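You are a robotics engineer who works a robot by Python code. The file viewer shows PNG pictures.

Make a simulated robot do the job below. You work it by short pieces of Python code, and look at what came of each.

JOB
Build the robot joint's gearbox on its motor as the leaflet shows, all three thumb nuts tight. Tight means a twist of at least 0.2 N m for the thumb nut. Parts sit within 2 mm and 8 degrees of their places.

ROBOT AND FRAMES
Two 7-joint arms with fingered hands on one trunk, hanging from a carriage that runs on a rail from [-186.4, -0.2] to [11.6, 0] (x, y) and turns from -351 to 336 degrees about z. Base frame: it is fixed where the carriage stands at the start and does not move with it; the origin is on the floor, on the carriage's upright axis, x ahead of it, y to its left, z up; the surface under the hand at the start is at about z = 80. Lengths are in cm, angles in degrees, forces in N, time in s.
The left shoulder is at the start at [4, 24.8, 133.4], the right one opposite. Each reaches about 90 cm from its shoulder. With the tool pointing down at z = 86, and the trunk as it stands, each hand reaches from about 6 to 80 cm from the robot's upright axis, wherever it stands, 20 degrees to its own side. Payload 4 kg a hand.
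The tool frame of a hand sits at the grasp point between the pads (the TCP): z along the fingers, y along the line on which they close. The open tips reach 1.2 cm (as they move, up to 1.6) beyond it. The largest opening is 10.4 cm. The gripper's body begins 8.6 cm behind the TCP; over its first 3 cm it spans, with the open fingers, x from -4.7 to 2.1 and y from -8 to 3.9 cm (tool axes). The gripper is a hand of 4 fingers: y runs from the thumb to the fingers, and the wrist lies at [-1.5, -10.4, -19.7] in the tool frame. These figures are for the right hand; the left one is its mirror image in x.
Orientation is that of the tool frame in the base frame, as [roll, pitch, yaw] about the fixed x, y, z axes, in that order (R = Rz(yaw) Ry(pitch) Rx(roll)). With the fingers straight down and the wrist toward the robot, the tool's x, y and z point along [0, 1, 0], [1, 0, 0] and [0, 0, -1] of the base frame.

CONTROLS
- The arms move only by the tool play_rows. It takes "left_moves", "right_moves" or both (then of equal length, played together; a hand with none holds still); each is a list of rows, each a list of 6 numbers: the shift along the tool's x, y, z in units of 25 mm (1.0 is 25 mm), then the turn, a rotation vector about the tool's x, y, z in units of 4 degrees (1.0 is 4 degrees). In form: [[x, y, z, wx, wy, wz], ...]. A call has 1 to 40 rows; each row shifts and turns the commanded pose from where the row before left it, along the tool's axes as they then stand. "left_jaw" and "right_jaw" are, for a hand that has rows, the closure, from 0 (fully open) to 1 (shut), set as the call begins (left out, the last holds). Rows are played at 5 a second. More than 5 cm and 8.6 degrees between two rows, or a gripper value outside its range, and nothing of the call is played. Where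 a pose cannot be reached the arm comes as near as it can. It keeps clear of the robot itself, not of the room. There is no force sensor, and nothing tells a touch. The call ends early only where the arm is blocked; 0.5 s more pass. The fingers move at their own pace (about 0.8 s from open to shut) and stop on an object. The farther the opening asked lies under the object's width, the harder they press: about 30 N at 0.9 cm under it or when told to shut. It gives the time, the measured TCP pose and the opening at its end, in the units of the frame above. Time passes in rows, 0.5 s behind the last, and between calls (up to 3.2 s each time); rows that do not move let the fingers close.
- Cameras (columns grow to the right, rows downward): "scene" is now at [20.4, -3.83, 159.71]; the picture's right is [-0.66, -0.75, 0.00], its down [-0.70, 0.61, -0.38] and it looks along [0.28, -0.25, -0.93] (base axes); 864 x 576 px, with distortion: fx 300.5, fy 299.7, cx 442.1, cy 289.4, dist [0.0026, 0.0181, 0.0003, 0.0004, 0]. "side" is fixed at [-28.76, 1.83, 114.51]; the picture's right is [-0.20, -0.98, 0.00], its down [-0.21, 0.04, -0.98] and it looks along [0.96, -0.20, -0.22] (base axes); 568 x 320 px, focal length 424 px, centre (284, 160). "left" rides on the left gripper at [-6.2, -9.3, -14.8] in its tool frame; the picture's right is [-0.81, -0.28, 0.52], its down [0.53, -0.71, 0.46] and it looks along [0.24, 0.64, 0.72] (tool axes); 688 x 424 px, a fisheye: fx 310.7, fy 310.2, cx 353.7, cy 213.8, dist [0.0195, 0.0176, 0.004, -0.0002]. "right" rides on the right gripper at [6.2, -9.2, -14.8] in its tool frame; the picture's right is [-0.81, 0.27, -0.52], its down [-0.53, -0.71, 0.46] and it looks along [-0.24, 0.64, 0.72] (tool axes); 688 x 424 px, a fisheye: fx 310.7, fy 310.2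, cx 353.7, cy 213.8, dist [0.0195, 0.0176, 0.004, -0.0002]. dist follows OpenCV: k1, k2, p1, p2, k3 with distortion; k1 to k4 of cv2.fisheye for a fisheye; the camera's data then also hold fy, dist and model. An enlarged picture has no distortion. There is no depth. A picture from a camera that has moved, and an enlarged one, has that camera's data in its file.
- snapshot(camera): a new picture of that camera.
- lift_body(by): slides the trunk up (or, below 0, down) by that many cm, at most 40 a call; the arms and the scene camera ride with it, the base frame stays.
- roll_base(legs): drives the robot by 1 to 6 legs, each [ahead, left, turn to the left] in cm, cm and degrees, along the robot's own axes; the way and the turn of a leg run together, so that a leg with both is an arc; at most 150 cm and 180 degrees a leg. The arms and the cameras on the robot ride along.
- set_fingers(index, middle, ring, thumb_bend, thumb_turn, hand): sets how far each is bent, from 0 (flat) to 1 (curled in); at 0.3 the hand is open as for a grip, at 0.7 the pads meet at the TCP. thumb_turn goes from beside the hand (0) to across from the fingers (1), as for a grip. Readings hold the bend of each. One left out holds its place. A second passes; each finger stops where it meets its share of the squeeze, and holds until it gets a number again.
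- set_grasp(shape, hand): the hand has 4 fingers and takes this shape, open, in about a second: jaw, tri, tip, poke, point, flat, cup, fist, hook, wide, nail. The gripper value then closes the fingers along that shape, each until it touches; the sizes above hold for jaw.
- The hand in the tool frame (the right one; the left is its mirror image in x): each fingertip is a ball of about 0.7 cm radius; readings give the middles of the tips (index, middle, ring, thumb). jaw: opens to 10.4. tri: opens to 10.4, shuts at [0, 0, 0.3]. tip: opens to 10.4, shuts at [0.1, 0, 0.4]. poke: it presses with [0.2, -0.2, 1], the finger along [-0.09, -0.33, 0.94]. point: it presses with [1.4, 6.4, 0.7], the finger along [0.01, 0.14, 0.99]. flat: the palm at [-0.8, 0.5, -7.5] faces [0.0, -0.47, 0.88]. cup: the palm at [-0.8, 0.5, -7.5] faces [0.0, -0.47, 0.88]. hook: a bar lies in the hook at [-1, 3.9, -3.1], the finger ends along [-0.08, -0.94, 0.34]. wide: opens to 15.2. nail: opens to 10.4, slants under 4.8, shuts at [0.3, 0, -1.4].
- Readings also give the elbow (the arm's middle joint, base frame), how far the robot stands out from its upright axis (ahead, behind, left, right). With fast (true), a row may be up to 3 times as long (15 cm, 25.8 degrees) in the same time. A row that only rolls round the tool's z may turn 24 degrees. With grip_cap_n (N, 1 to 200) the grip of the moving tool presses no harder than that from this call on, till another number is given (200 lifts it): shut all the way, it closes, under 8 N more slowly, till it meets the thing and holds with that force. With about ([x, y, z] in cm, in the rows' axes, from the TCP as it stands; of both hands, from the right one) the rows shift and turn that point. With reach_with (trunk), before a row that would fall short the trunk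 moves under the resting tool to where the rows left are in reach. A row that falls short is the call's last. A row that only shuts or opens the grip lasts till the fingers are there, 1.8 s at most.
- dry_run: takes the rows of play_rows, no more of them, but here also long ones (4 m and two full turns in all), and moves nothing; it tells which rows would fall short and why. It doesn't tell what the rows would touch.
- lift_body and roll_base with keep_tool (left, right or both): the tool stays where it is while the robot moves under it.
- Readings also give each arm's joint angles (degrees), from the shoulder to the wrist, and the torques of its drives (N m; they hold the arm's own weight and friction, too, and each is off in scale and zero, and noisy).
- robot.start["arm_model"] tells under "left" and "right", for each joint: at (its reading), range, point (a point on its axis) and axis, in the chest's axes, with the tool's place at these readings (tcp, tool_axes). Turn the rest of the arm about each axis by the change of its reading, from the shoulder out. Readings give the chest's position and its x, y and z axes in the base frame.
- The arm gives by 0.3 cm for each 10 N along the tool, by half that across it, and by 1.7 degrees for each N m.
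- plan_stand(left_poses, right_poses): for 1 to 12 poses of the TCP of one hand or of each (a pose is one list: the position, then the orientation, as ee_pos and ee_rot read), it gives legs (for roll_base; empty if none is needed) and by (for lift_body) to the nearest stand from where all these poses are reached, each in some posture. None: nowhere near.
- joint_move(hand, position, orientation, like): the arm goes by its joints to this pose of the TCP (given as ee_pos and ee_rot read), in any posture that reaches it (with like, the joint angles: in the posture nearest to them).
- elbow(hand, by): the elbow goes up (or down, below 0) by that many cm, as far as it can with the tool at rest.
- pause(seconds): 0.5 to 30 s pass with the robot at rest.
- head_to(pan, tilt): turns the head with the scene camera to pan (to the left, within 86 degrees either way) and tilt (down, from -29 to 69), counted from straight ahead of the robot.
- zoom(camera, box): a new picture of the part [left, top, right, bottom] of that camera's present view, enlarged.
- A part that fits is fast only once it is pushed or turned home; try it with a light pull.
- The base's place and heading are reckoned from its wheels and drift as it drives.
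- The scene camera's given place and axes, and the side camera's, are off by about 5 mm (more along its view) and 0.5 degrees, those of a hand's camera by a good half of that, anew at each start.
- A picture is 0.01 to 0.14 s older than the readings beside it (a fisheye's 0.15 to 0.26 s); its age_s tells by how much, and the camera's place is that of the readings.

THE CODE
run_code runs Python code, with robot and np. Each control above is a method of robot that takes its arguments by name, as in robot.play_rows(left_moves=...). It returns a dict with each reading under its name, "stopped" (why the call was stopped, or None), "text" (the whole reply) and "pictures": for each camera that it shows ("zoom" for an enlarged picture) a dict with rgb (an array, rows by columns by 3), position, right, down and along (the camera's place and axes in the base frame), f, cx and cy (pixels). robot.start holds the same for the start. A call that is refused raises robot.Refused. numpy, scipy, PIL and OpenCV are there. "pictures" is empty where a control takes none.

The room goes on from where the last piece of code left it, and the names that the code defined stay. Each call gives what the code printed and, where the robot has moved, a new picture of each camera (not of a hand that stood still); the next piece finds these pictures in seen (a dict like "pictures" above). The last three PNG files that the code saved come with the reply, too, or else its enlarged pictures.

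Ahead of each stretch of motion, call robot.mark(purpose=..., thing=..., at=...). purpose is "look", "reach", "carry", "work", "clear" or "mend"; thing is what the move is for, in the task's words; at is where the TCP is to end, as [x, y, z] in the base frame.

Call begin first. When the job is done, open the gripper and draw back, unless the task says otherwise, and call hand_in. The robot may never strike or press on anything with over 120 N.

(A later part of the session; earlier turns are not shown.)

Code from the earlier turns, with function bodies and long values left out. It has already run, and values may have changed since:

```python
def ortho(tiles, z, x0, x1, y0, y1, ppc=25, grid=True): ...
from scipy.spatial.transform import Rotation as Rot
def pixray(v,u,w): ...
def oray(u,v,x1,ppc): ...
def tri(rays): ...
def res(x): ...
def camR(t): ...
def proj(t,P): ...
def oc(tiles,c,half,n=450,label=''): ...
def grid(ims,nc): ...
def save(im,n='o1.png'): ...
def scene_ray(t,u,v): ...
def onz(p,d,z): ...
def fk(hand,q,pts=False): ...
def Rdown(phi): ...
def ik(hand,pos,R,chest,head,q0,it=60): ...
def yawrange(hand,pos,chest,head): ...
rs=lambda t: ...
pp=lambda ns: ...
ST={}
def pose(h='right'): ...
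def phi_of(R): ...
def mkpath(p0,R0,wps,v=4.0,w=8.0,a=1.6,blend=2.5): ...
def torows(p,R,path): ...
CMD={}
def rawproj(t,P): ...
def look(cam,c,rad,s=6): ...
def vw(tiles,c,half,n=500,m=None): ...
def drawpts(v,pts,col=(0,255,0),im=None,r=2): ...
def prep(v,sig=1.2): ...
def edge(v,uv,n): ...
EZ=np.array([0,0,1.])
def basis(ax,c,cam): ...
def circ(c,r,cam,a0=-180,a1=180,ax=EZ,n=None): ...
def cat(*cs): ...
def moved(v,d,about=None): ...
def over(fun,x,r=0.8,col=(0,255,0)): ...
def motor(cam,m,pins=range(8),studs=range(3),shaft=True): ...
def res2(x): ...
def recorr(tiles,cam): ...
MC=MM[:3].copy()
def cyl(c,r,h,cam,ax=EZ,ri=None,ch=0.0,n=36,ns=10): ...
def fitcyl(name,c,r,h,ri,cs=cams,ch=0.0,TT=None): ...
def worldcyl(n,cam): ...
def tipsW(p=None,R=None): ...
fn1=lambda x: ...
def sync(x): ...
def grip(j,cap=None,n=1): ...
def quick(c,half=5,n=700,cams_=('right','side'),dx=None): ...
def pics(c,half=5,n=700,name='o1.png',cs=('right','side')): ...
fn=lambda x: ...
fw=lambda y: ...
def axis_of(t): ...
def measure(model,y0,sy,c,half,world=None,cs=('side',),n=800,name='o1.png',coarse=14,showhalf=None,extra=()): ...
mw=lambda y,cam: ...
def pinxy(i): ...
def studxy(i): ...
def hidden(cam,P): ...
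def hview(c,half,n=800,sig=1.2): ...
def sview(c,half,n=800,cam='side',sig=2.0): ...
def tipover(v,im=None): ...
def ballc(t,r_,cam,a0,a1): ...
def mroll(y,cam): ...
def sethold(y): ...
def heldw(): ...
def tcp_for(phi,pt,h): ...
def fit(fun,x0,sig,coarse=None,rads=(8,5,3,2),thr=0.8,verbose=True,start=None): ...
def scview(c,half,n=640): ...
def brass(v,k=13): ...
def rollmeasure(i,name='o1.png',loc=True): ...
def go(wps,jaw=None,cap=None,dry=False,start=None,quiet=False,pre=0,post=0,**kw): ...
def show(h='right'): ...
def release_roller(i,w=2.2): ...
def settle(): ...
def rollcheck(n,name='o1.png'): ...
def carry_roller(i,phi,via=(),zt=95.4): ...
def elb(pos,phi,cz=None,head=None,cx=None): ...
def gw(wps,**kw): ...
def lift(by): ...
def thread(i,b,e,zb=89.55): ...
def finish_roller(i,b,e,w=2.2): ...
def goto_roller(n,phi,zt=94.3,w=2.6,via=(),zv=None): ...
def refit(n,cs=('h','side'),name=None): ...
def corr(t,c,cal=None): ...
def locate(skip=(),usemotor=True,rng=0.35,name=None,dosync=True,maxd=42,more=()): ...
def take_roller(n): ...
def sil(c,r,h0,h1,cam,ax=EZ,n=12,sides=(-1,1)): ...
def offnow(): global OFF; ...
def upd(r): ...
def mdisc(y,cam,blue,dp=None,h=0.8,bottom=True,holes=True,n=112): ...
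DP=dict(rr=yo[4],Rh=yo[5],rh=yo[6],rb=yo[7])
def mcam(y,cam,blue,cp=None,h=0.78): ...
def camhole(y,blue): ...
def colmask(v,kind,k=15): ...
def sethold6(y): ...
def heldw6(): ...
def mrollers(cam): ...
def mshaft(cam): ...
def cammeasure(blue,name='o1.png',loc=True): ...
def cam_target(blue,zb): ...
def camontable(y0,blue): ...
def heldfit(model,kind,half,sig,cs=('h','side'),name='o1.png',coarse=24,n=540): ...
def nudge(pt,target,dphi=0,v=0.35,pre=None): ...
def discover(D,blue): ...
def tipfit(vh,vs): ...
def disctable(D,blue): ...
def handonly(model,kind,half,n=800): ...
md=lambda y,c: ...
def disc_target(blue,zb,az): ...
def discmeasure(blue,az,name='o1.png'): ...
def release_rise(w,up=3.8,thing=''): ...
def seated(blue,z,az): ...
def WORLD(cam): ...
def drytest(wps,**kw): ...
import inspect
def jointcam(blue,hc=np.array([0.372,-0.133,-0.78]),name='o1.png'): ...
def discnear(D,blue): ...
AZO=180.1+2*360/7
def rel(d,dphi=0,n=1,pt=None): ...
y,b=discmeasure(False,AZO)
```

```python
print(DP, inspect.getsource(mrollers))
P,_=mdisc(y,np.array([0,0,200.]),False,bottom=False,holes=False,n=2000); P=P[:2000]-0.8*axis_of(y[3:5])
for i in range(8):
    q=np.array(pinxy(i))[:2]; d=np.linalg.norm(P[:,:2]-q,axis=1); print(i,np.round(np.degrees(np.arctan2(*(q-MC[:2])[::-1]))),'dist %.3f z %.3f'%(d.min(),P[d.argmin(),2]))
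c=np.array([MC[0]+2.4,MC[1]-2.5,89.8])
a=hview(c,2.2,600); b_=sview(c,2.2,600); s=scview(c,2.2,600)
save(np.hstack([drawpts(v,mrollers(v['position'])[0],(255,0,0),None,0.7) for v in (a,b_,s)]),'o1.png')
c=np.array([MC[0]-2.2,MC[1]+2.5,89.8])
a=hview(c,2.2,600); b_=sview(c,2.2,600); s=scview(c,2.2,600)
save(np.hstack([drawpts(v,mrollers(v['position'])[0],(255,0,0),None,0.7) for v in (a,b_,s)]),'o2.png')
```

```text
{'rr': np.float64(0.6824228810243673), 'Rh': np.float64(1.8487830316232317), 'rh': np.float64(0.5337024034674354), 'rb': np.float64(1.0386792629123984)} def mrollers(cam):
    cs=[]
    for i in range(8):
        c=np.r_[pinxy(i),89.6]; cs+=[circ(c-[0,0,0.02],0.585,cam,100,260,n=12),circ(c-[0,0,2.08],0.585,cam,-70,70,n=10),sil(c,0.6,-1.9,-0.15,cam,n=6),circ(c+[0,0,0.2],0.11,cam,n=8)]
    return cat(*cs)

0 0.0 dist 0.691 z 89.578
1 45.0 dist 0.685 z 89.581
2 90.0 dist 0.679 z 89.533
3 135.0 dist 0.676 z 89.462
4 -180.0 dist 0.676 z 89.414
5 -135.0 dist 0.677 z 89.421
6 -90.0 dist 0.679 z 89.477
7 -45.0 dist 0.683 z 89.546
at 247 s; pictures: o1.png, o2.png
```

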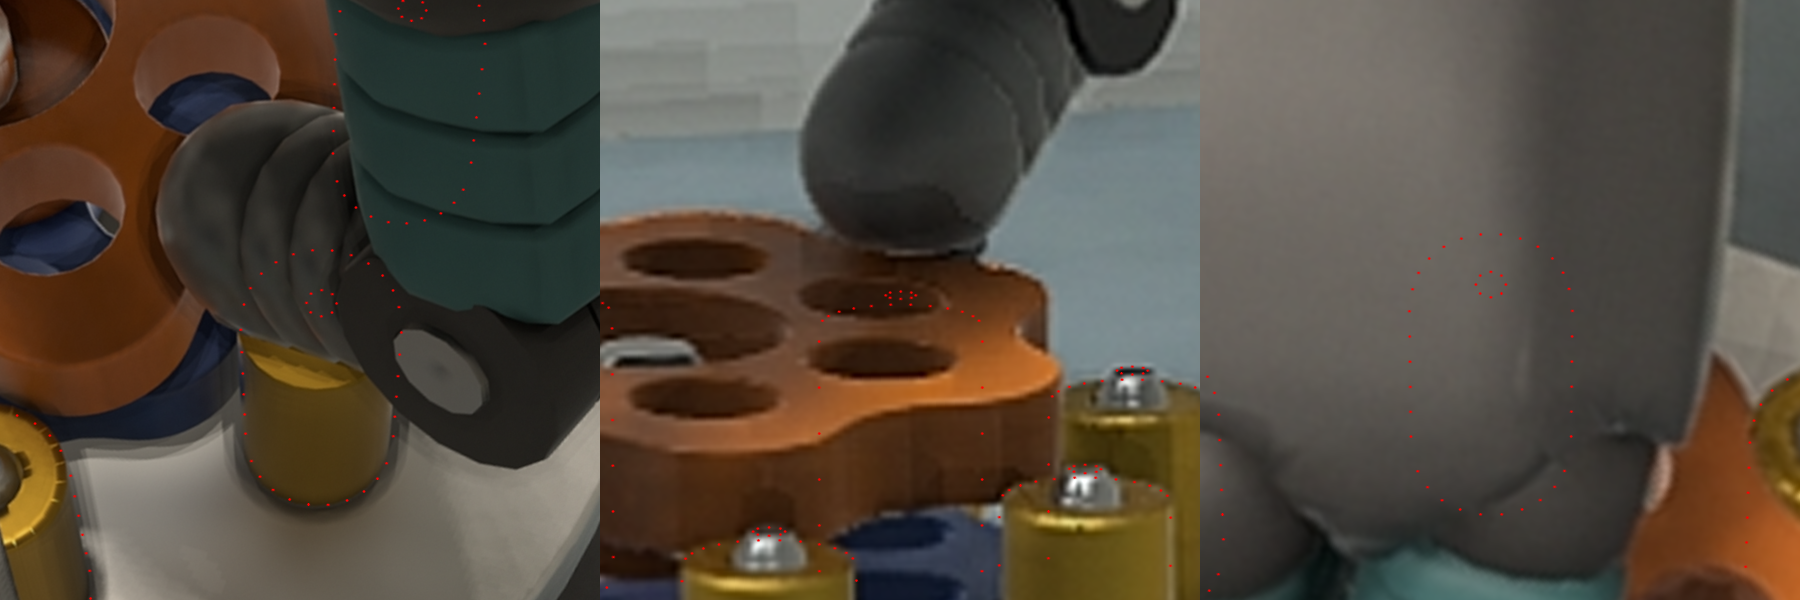

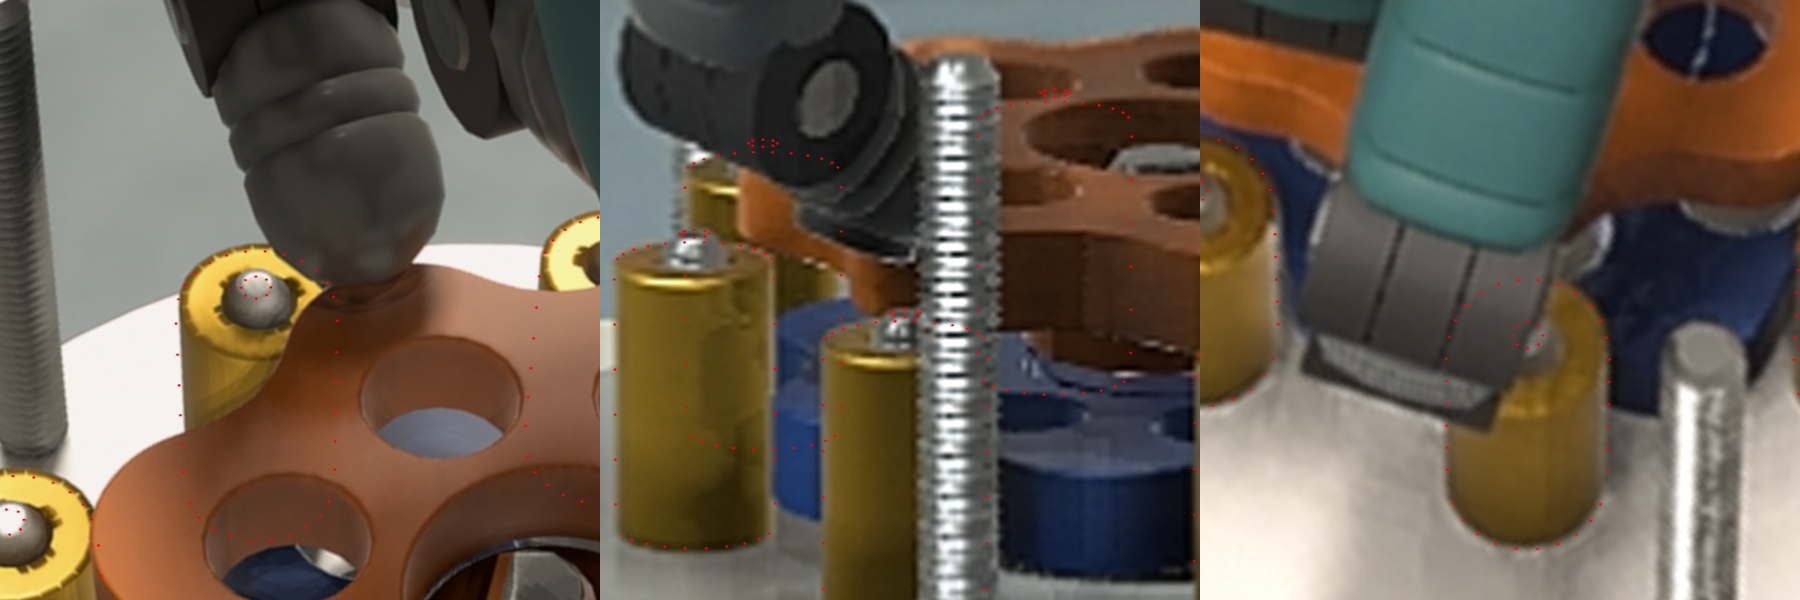

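```python
c=np.array([MC[0]+0.25,MC[1],89.8])
a=hview(c,1.5,800)
im=drawpts(a,circ([MC[0]+0.25,MC[1],89.46],0.985,a['position'],n=50)[0],(255,0,0),None,1)
im=drawpts(a,circ(b,1.039,a['position'],ax=axis_of(y[3:5]),n=50)[0],(0,255,0),im,1)
s=sview(c-[0,0,0.5],1.8,800)
im2=drawpts(s,cyl([MC[0]+0.25,MC[1],89.46],0.985,0.78,s['position'])[0],(255,0,0),None,1)
save(np.hstack([np.clip(im*1.5,0,255).astype(np.uint8),np.clip(im2*1.5,0,255).astype(np.uint8)]))
```

```text
at 247 s; pictures: o1.png
```

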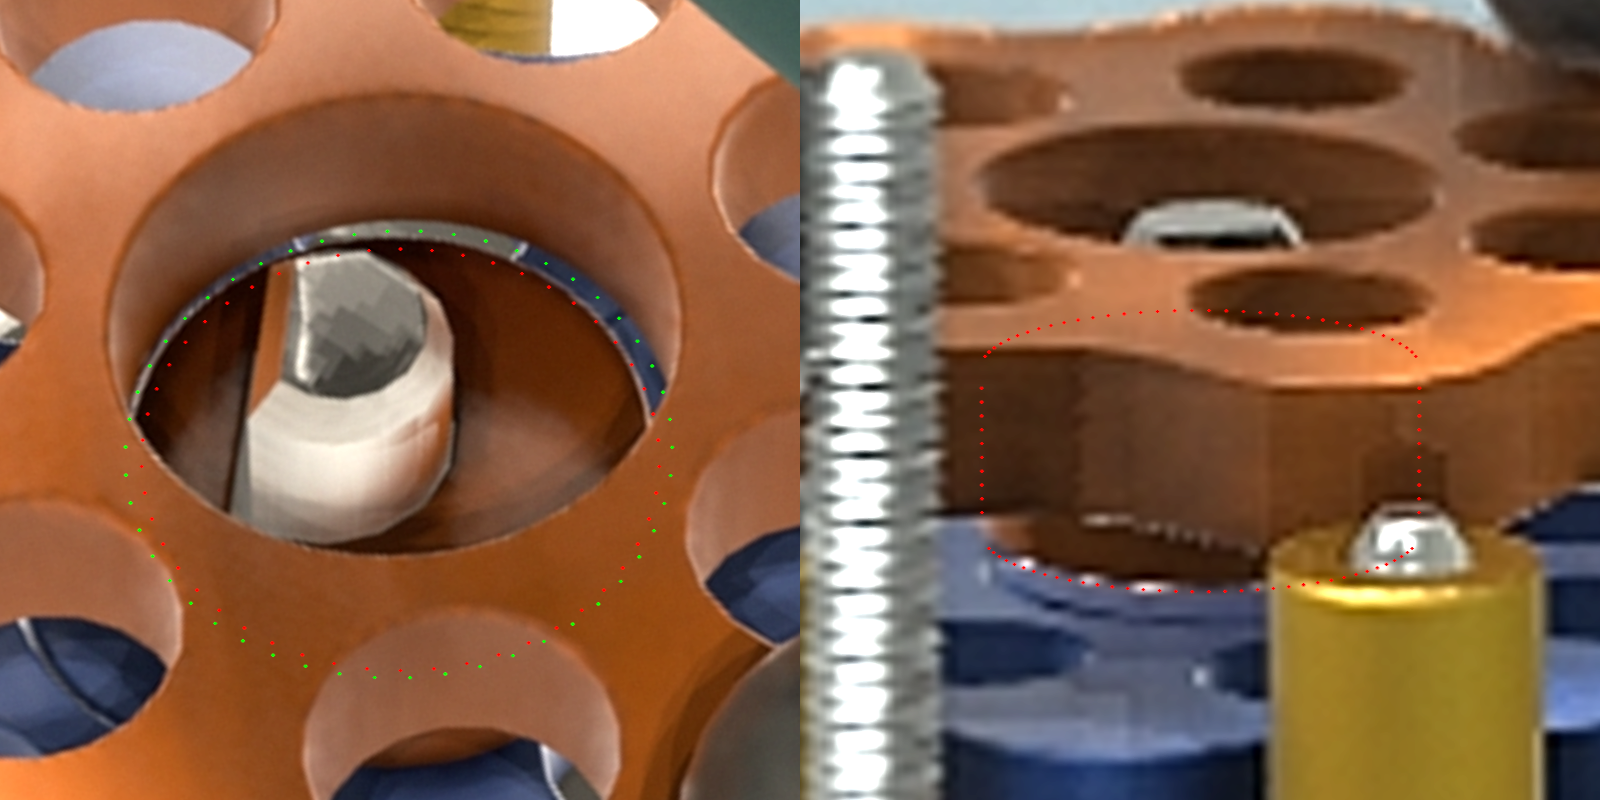

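```python
rel([-0.02,0,-0.2],n=3)
locate()
y,b=discmeasure(False,AZO)
```

```text
['motor', 'bearing', 'N1', 'N2', 'N3', 'ring'] fit [-0.023  0.496  0.082  0.136 -0.038 -0.014] sd [0.003 0.005 0.007 0.026 0.016 0.015] 237/528 112/116 77/122 81/122 68/122 126/136
sync: world TCP [ 62.967 -19.844  89.562] phi 129.19 tilt [0.009 0.117] minus planned [-0.242 -0.055 -0.16 ]
fit [ 63.086 -20.187  89.723   1.885  -2.574 286.245] sd [0.007 0.008 0.008 0.225 0.231 0.266] 68/300 62/300 31/300
in tool [ 0.125 -0.341 -0.161] [ 0.057  0.004 -0.998] az 157.1
bottom centre [ 63.122 -20.161  88.924] offset [-0.08  -0.024] angle error 3.29 tilt [ 1.885 -2.574]
at 249 s; pictures: scene, right, side, o1.png
```

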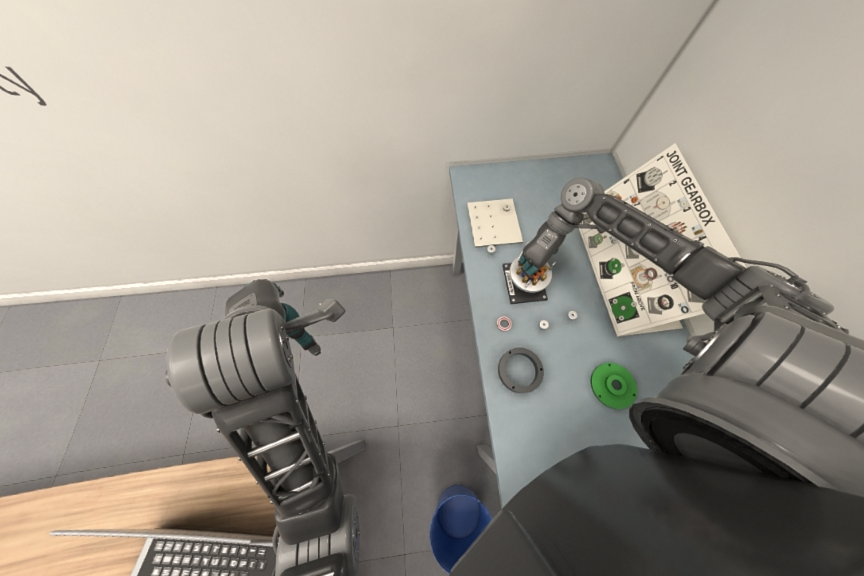

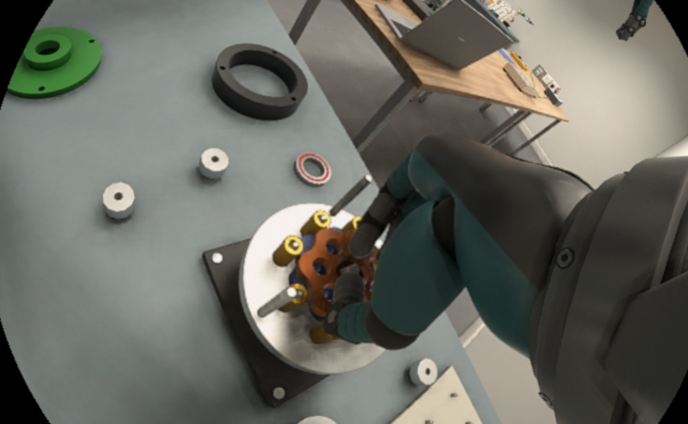

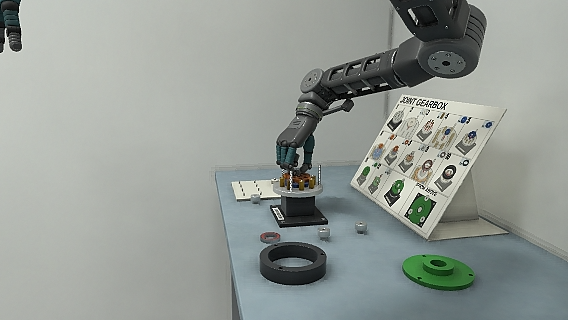

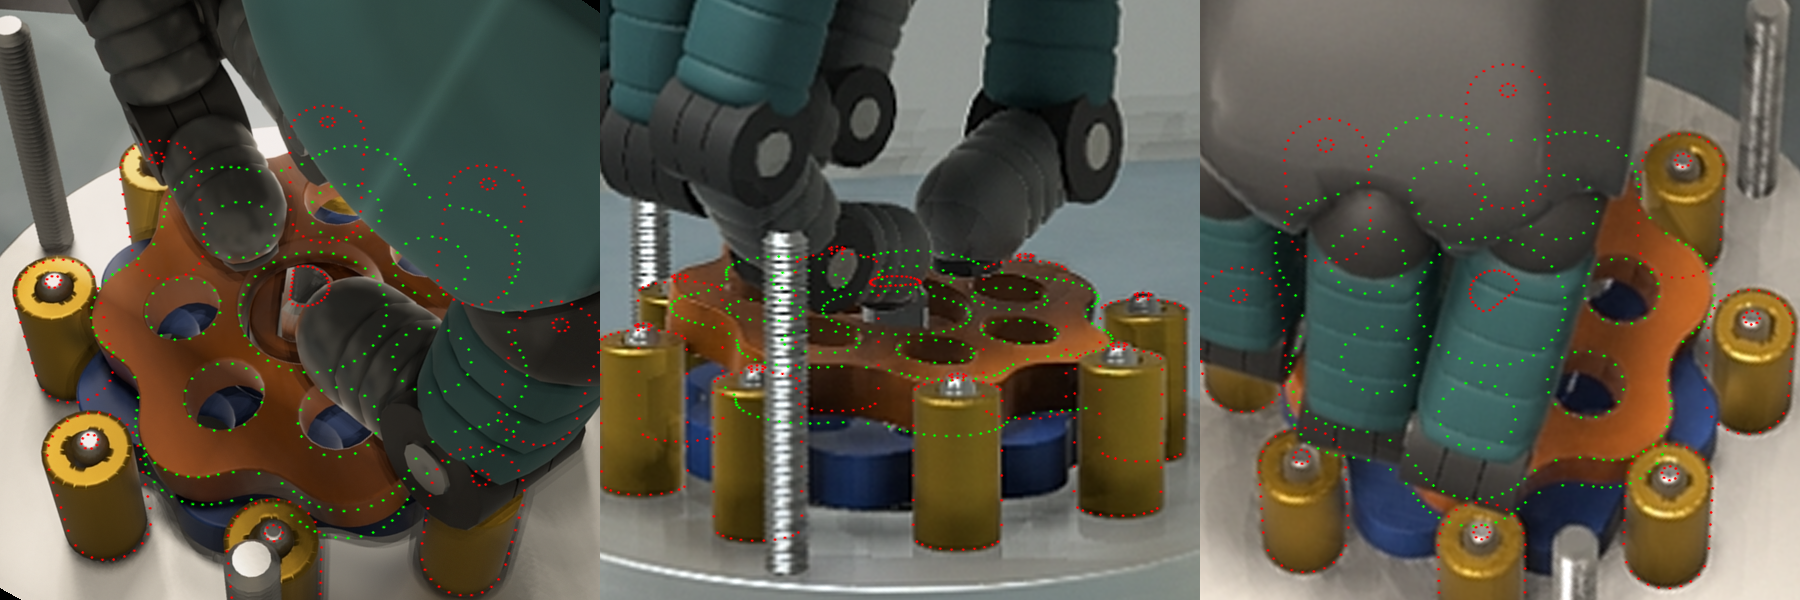

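```python
show(); print(ST['right_bend'],ST['right_fingertips'])
v=sview(MC+[0,0,5],8,900); save(v['rgb'],'o2.png')
```

```text
t 248.2 [62.99, -20.34, 89.48] [-180.0, -0.2, -140.8] w 1.85 tips [[0.3, 1.24, -1.32], [-0.8, -0.41, -4.75], [0.2, -1.98, -1.52]] q [-21.7, 52.0, 10.5, 91.1, 90.2, -85.9, -105.4] elb [39.94, -41.46, 118.95]
[0.74, 0.93, 0.95, 0.5, 1.0] [[0.3, 1.24, -1.32], [-0.8, -0.41, -4.75], [-2.49, -0.75, -5.45], [0.2, -1.98, -1.52]]
at 249 s; pictures: o2.png
```

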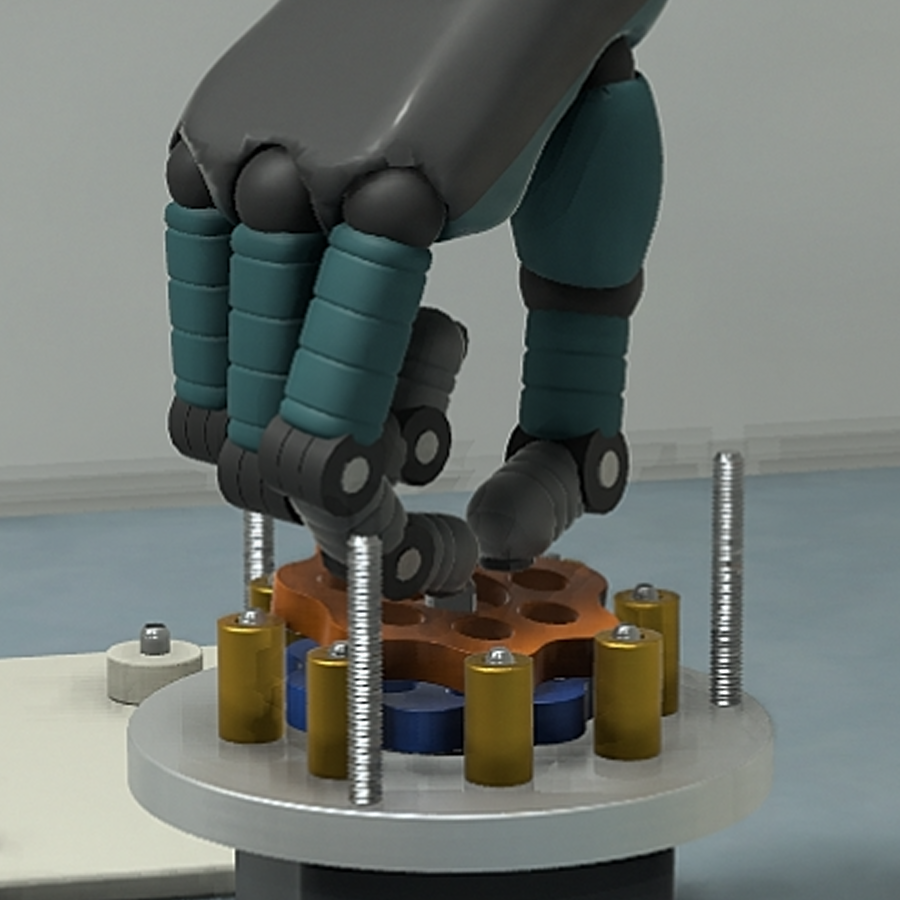

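```python
p=CMD['p'].copy(); robot.mark(purpose='clear',thing='orange disc',at=list(map(float,p+[0,0,4.9])))
zs=[0.3,0.9,2.0,3.3,4.3,4.8,4.9]
upd(robot.play_rows(right_moves=torows(p,CMD['R'],[(p+[0,0,z],CMD['R']) for z in zs]),right_jaw=1-3.4/10.4)); CMD['p']=p+[0,0,4.9]
settle(); locate()
ODs=seated(False,89.5,AZO)
```

```text
['motor', 'bearing', 'N1', 'N2', 'N3'] fit [-0.044  0.475  0.036  0.149 -0.002 -0.071] sd [0.005 0.007 0.009 0.031 0.025 0.021] 298/528 112/116 60/122 99/122 83/122
sync: world TCP [ 63.136 -19.915  94.496] phi 129.13 tilt [0.023 0.153] minus planned [ 0.169 -0.071  0.033]
fit [ 63.166 -20.116  89.687  -0.852   0.216 283.668] sd [0.008 0.006 0.006 0.204 0.181 0.279] 68/260 69/260
disc [-0.036  0.02   0.187 -0.852  0.216  0.711]
at 251 s; pictures: scene, right, side, o1.png
```

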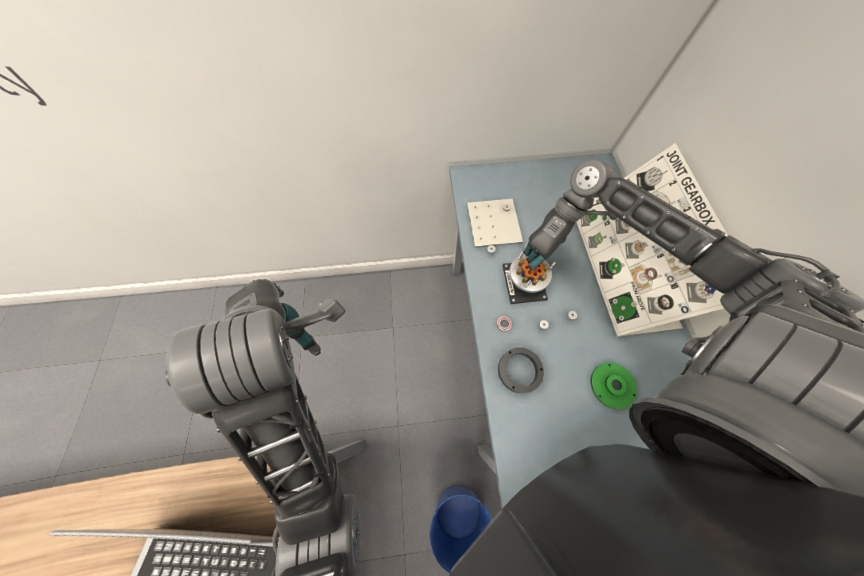

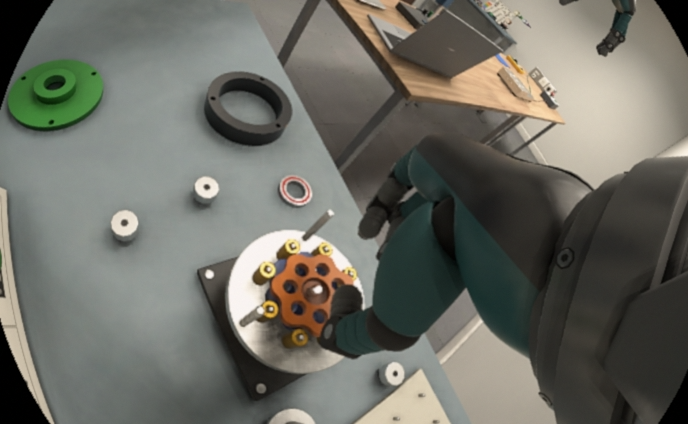

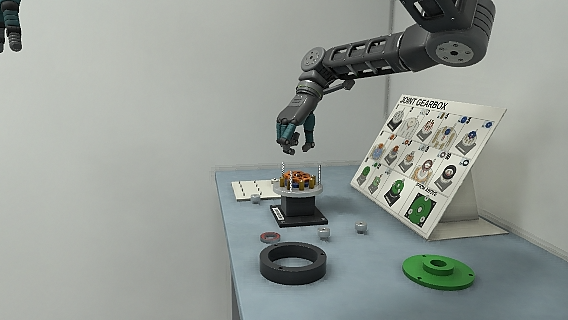

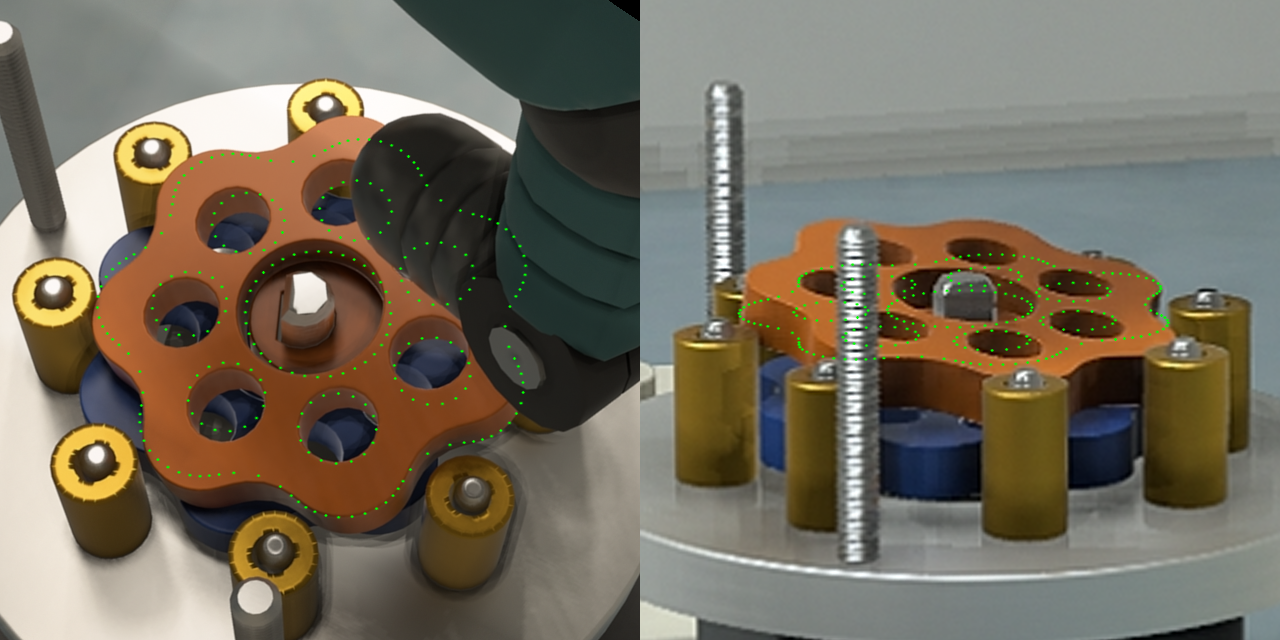

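```python
def discpose(blue,D,starts,name='o1.png'):
    kind='blue' if blue else 'orange'
    Vs=[colmask(v,kind) for v in (hview(D[:3],4.6,640),sview(D[:3],4.6,640),scview(D[:3],4.6,640))]
    f=lambda y:[(v,mdisc(y,v['position'],blue,bottom=False)) for v in Vs]
    def score(y):
        s=0
        for v,(P,Tt) in f(y):
            uv=proj(v,P); t=proj(v,P+0.01*Tt)-uv; t/=np.linalg.norm(t,axis=1)[:,None]; s+=np.minimum(edge(v,uv,np.stack([-t[:,1],t[:,0]],1)),4).sum()
        return s
    res=[]
    for s in starts:
        y=fit(f,D+s,[.15,.15,.3,5,5,3],coarse=12,rads=(8,6,5,4,3,2),verbose=False); res.append((score(y),y))
    res.sort(key=lambda r:-r[0]); y=res[0][1]; print([(int(a),np.round(b-D,2)) for a,b in res[:3]])
    save(np.hstack(over(f,y)),name); return y
D0=np.array([MC[0]+0.25,MC[1],89.5,0,0,AZO])
y=discpose(False,D0,[np.array([0,0,z,a,b,0]) for z in (0.3,0.45) for a in (3,7) for b in (-2,-6)])
P,_=mdisc(y,np.array([0,0,200.]),False,bottom=False,holes=False,n=2000); P=P[:2000]-0.8*axis_of(y[3:5])
for i in range(8):
    q=np.array(pinxy(i))[:2]; d=np.linalg.norm(P[:,:2]-q,axis=1); print(i,np.round(np.degrees(np.arctan2(*(q-MC[:2])[::-1]))),'dist %.3f z %.3f'%(d.min(),P[d.argmin(),2]))
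print(P[:,2].min(),P[:,2].max())
```

```text
[(350982, array([-0.14, -0.03,  0.42,  4.96, -7.58,  4.41])), (350971, array([-0.14, -0.03,  0.43,  4.93, -7.42,  4.42])), (350967, array([-0.14, -0.03,  0.42,  4.96, -7.58,  4.42]))]
0 0.0 dist 0.627 z 89.480
1 45.0 dist 0.546 z 89.595
2 90.0 dist 0.528 z 89.396
3 135.0 dist 0.580 z 89.017
4 -180.0 dist 0.683 z 88.705
5 -135.0 dist 0.781 z 88.661
6 -90.0 dist 0.840 z 88.907
7 -45.0 dist 0.804 z 89.150
88.66009271511287 89.62933805228043
at 251 s; pictures: o1.png
```

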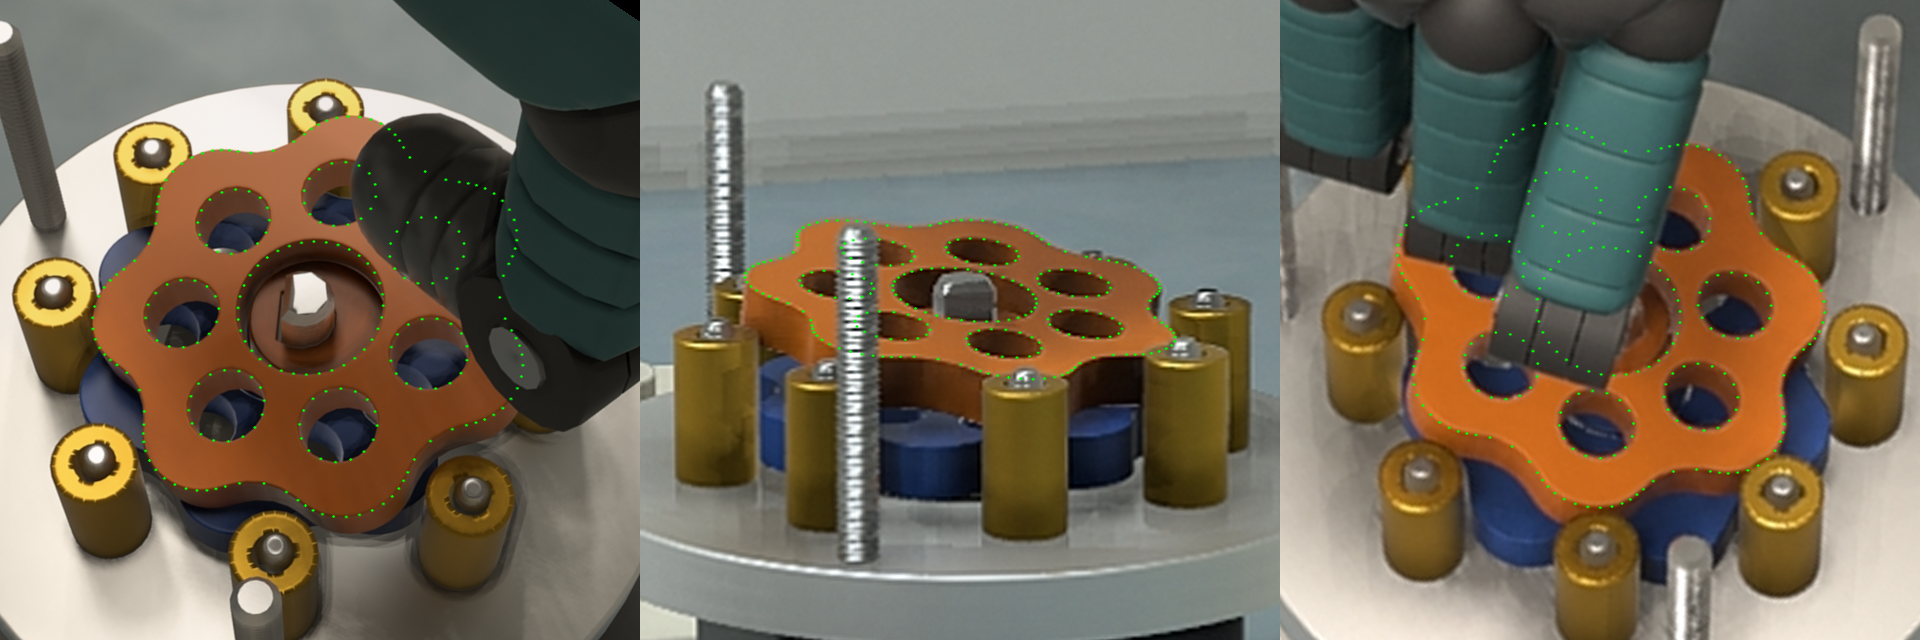

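```python
DT=y.copy()
Rm=Rot.from_rotvec(np.radians([DT[3],DT[4],0])).as_matrix()@Rot.from_euler('z',DT[5],degrees=True).as_matrix()
a=2*np.pi/7; HOLE=DT[:3]+Rm@[1.85*np.cos(a),1.85*np.sin(a),0]; print(HOLE, HOLE-DT[:3])
ph=69.; Rr=Rdown(ph); u=-Rr[:,1]; TIP=np.array([0.1,3.5,-0.72])
tp=HOLE+0.1*u+[0,0,1.5]-Rr@TIP; print(tp)
robot.mark(purpose='mend',thing='orange disc',at=list(map(float,tp-[0,0,0.9])))
wps=[([tp[0],tp[1],93.8],ph,None,0.9),(tp,ph,1.5)]
gw(wps,jaw=1-5.55/10.4,w=8.4); settle(); locate()
c0=CMD['p']+CMD['R']@TIP
def ball(c,r,cam,a0=-100,a1=100,up=None):
    d=c-cam; D=np.linalg.norm(d); d/=D; e1=-EZ-(-EZ@d)*d if up is None else up-(up@d)*d; e1/=np.linalg.norm(e1); e2=np.cross(d,e1); t=np.radians(np.linspace(a0,a1,30))[:,None]
    rr=r*np.sqrt(1-(r/D)**2); return c-d*r*r/D+rr*(np.cos(t)*e1+np.sin(t)*e2),-np.sin(t)*e1+np.cos(t)*e2
Vs=[hview(c0-[0,0,0.6],2.2,600),sview(c0-[0,0,0.6],2.2,600)]
ims=[drawpts(v,cat(ball(c0,0.7,v['position'],-180,180),circ(HOLE,0.535,v['position'],ax=Rm[:,2],n=20))[0],None if 0 else (0,255,0),None,1) for v in Vs]
save(np.hstack(ims),'o1.png'); v=sview(MC+[0,-2,5],8,900); save(v['rgb'],'o2.png')
```

```text
[ 64.771 -20.841  90.091] [ 1.714 -0.676  0.169]
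[ 63.575 -24.237  90.871]
12 rows 2.9s; target [ 63.575 -24.237  90.871] read+OFF err [ 0.254 -0.216 -0.1  ]
 t 254.0 [63.69, -24.66, 90.83] [-179.8, 0.3, 159.4] w 5.57 tips [[0.09, 3.42, -0.82], [-0.8, -0.41, -4.75], [-0.01, -3.61, -0.95]] q [-41.0, 33.9, 35.0, 105.7, 78.9, -62.7, -62.5] elb [27.81, -42.89, 117.0]
['motor', 'bearing', 'N2', 'N3'] fit [ 0.136  0.36  -0.029  0.086  0.049 -0.119] sd [0.007 0.006 0.012 0.035 0.043 0.021] 284/528 107/116 83/122 93/122
sync: world TCP [ 63.816 -24.35   90.791] phi 69.28 tilt [-0.207 -0.16 ] minus planned [ 0.241 -0.113 -0.08 ]
at 255 s; pictures: scene, right, side, o1.png, o2.png
```

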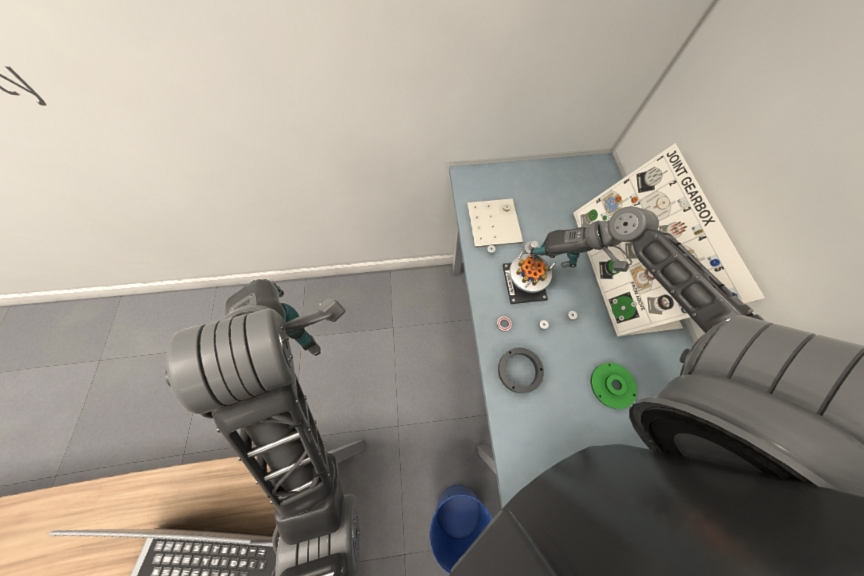

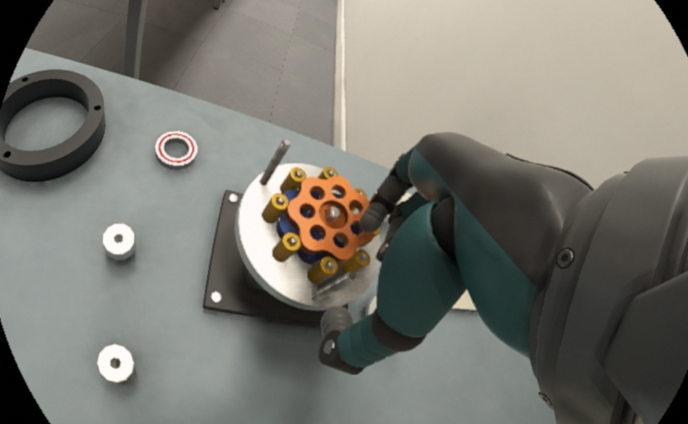

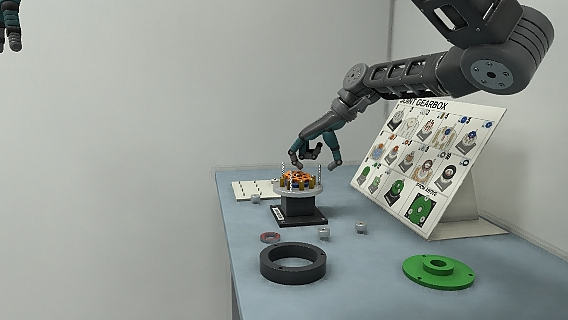

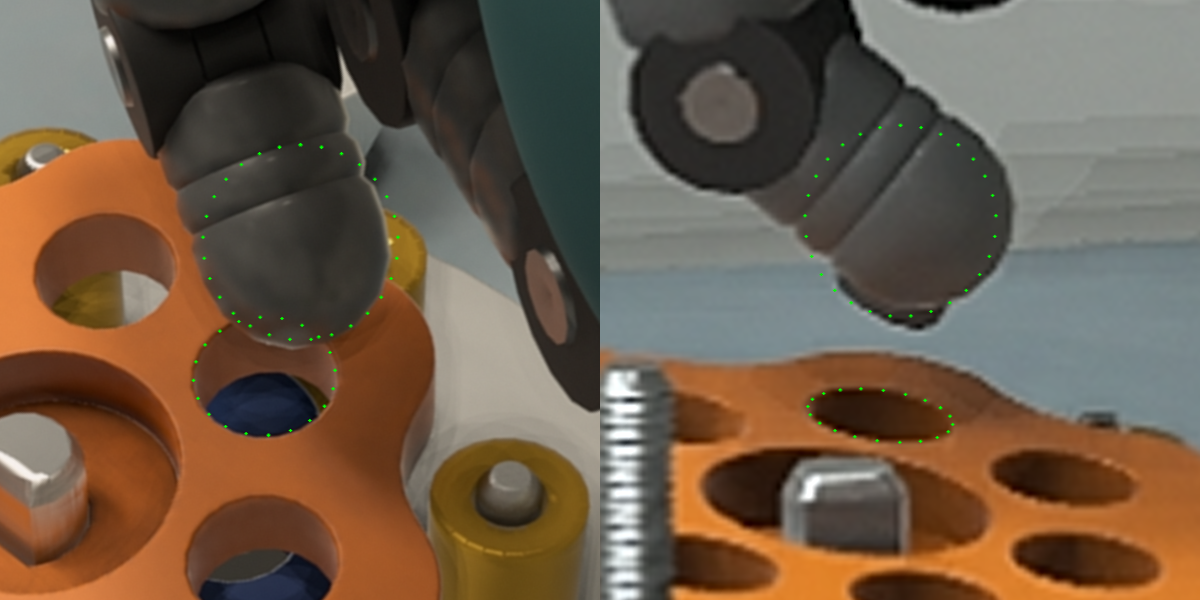

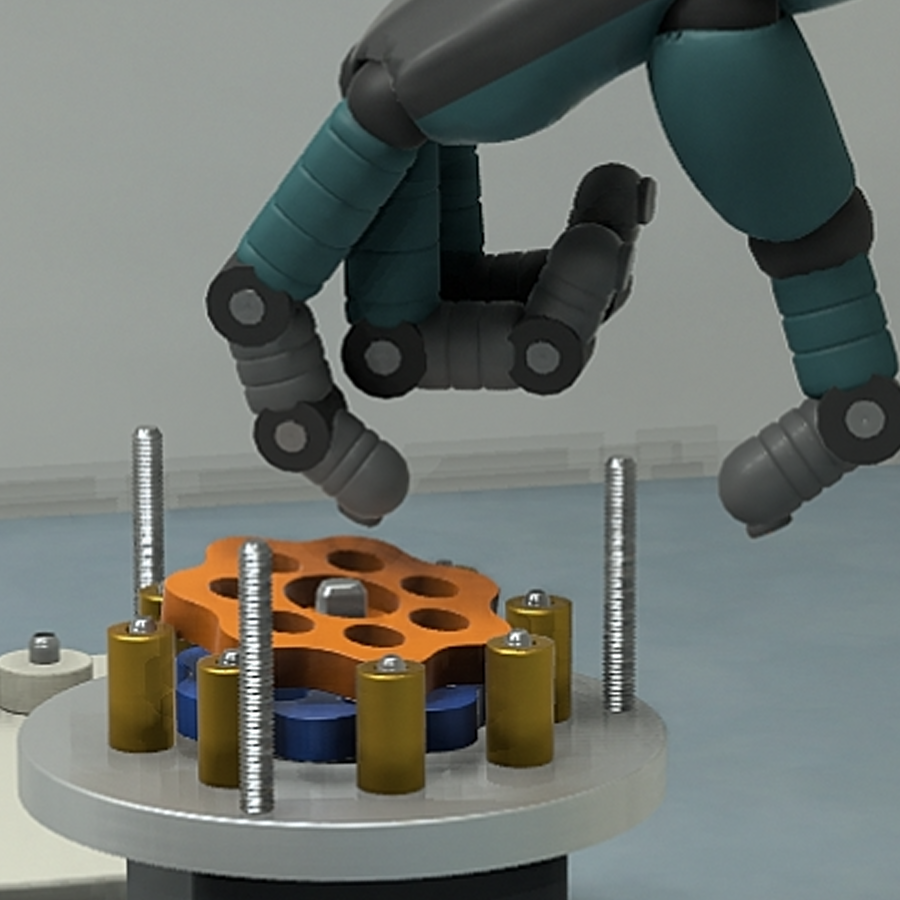

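```python
inn=np.array([-0.934,0.358,0]); p=CMD['p'].copy()
p1=p+0.17*inn-0.17*u+[0,0,-0.4]; p2=p1+[0,0,-0.42]
gw([(p1,None,0.4,0.1),(p2,None,0.3)],quiet=True); settle(); locate()
c0=CMD['p']+CMD['R']@TIP
Vs=[hview(c0-[0,0,0.6],2.2,600),sview(c0-[0,0,0.6],2.2,600)]
ims=[drawpts(v,cat(ball(c0,0.7,v['position'],-180,180),circ(HOLE,0.535,v['position'],ax=Rm[:,2],n=20))[0],(0,255,0),None,1) for v in Vs]
save(np.hstack(ims),'o1.png'); print(c0-HOLE, (c0-HOLE)@u,(c0-HOLE)@inn)
```

```text
['motor', 'bearing', 'N2', 'N3'] fit [ 0.037  0.29  -0.048  0.085  0.093 -0.13 ] sd [0.006 0.006 0.011 0.034 0.042 0.021] 270/528 107/116 86/122 92/122
sync: world TCP [ 63.597 -24.17   89.962] phi 69.27 tilt [-0.208 -0.117] minus planned [-0.121 -0.039 -0.009]
[-0.031 -0.018  0.582] 0.027682961650462735 0.0222573519721487
at 256 s; pictures: scene, right, side, o1.png
```

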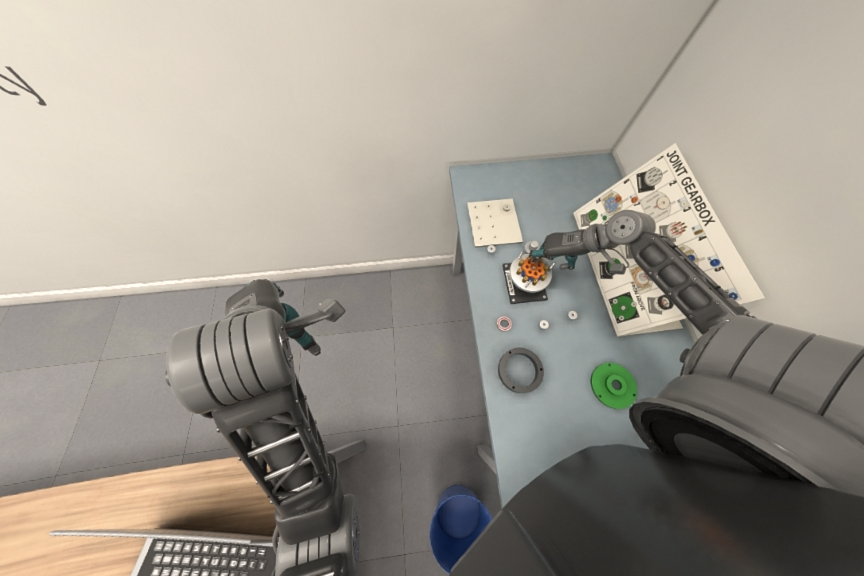

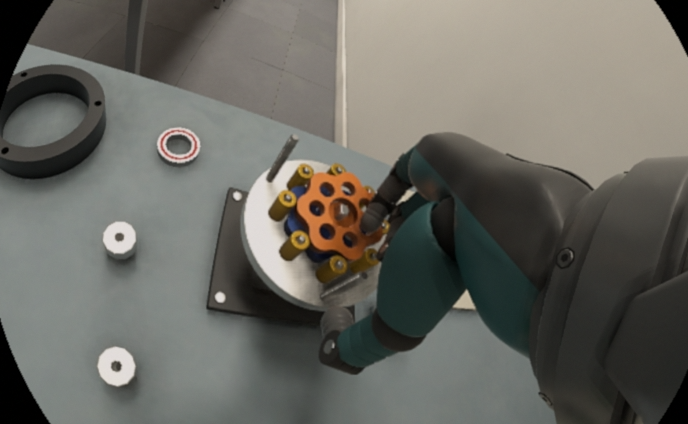

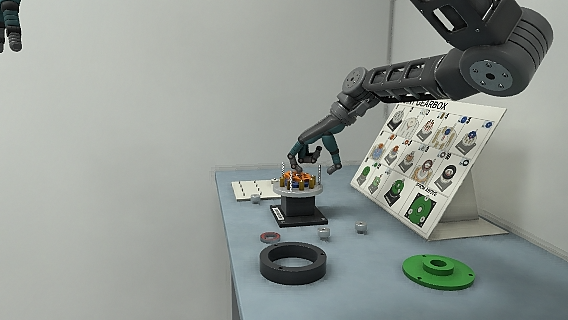

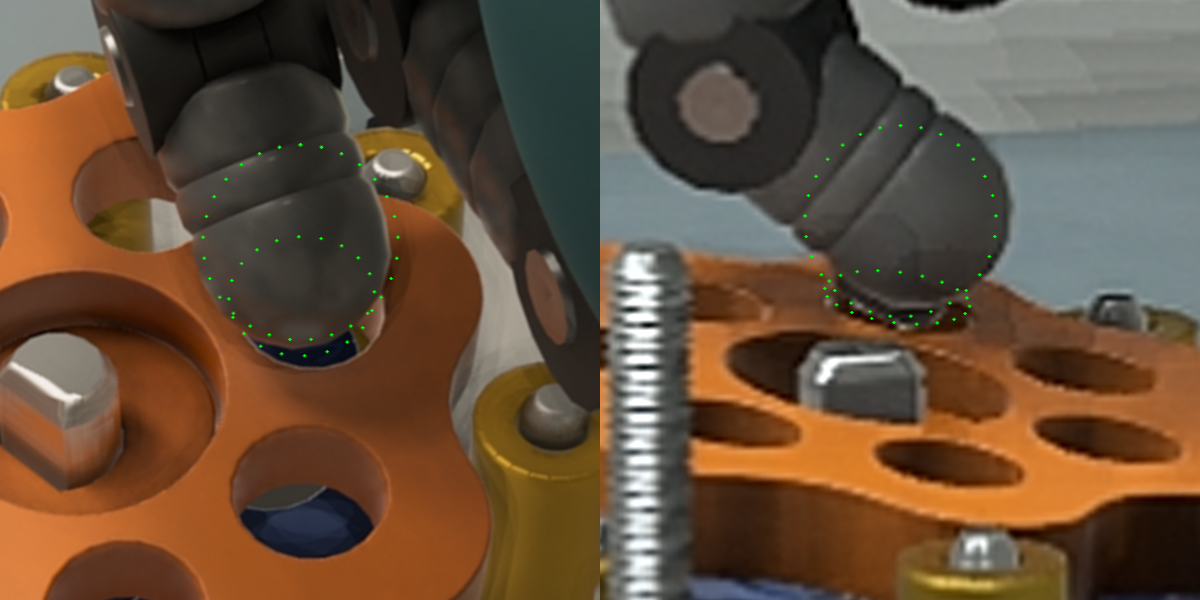

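```python
rel(0.42*u+[0,0,-0.16],n=4)
locate()
y=discpose(False,D0,[np.array([0,0,0,0,0,0]),np.array([-0.05,0,0.2,2,-3,2]),DT-D0])
```

```text
['motor', 'bearing', 'N2', 'N3'] fit [ 0.059  0.312 -0.014  0.078  0.047 -0.117] sd [0.006 0.005 0.011 0.033 0.04  0.021] 301/528 107/116 84/122 82/122
sync: world TCP [ 63.449 -24.568  89.796] phi 69.28 tilt [-0.215 -0.163] minus planned [ 0.003 -0.006 -0.006]
[(401134, array([-0.03, -0.03, -0.04, -0.07, -0.06,  4.26])), (401096, array([-0.03, -0.03, -0.04, -0.07, -0.05,  4.26])), (342673, array([-0.05, -0.02,  0.03,  1.56, -1.04,  4.65]))]
at 258 s; pictures: scene, right, side, o1.png
```

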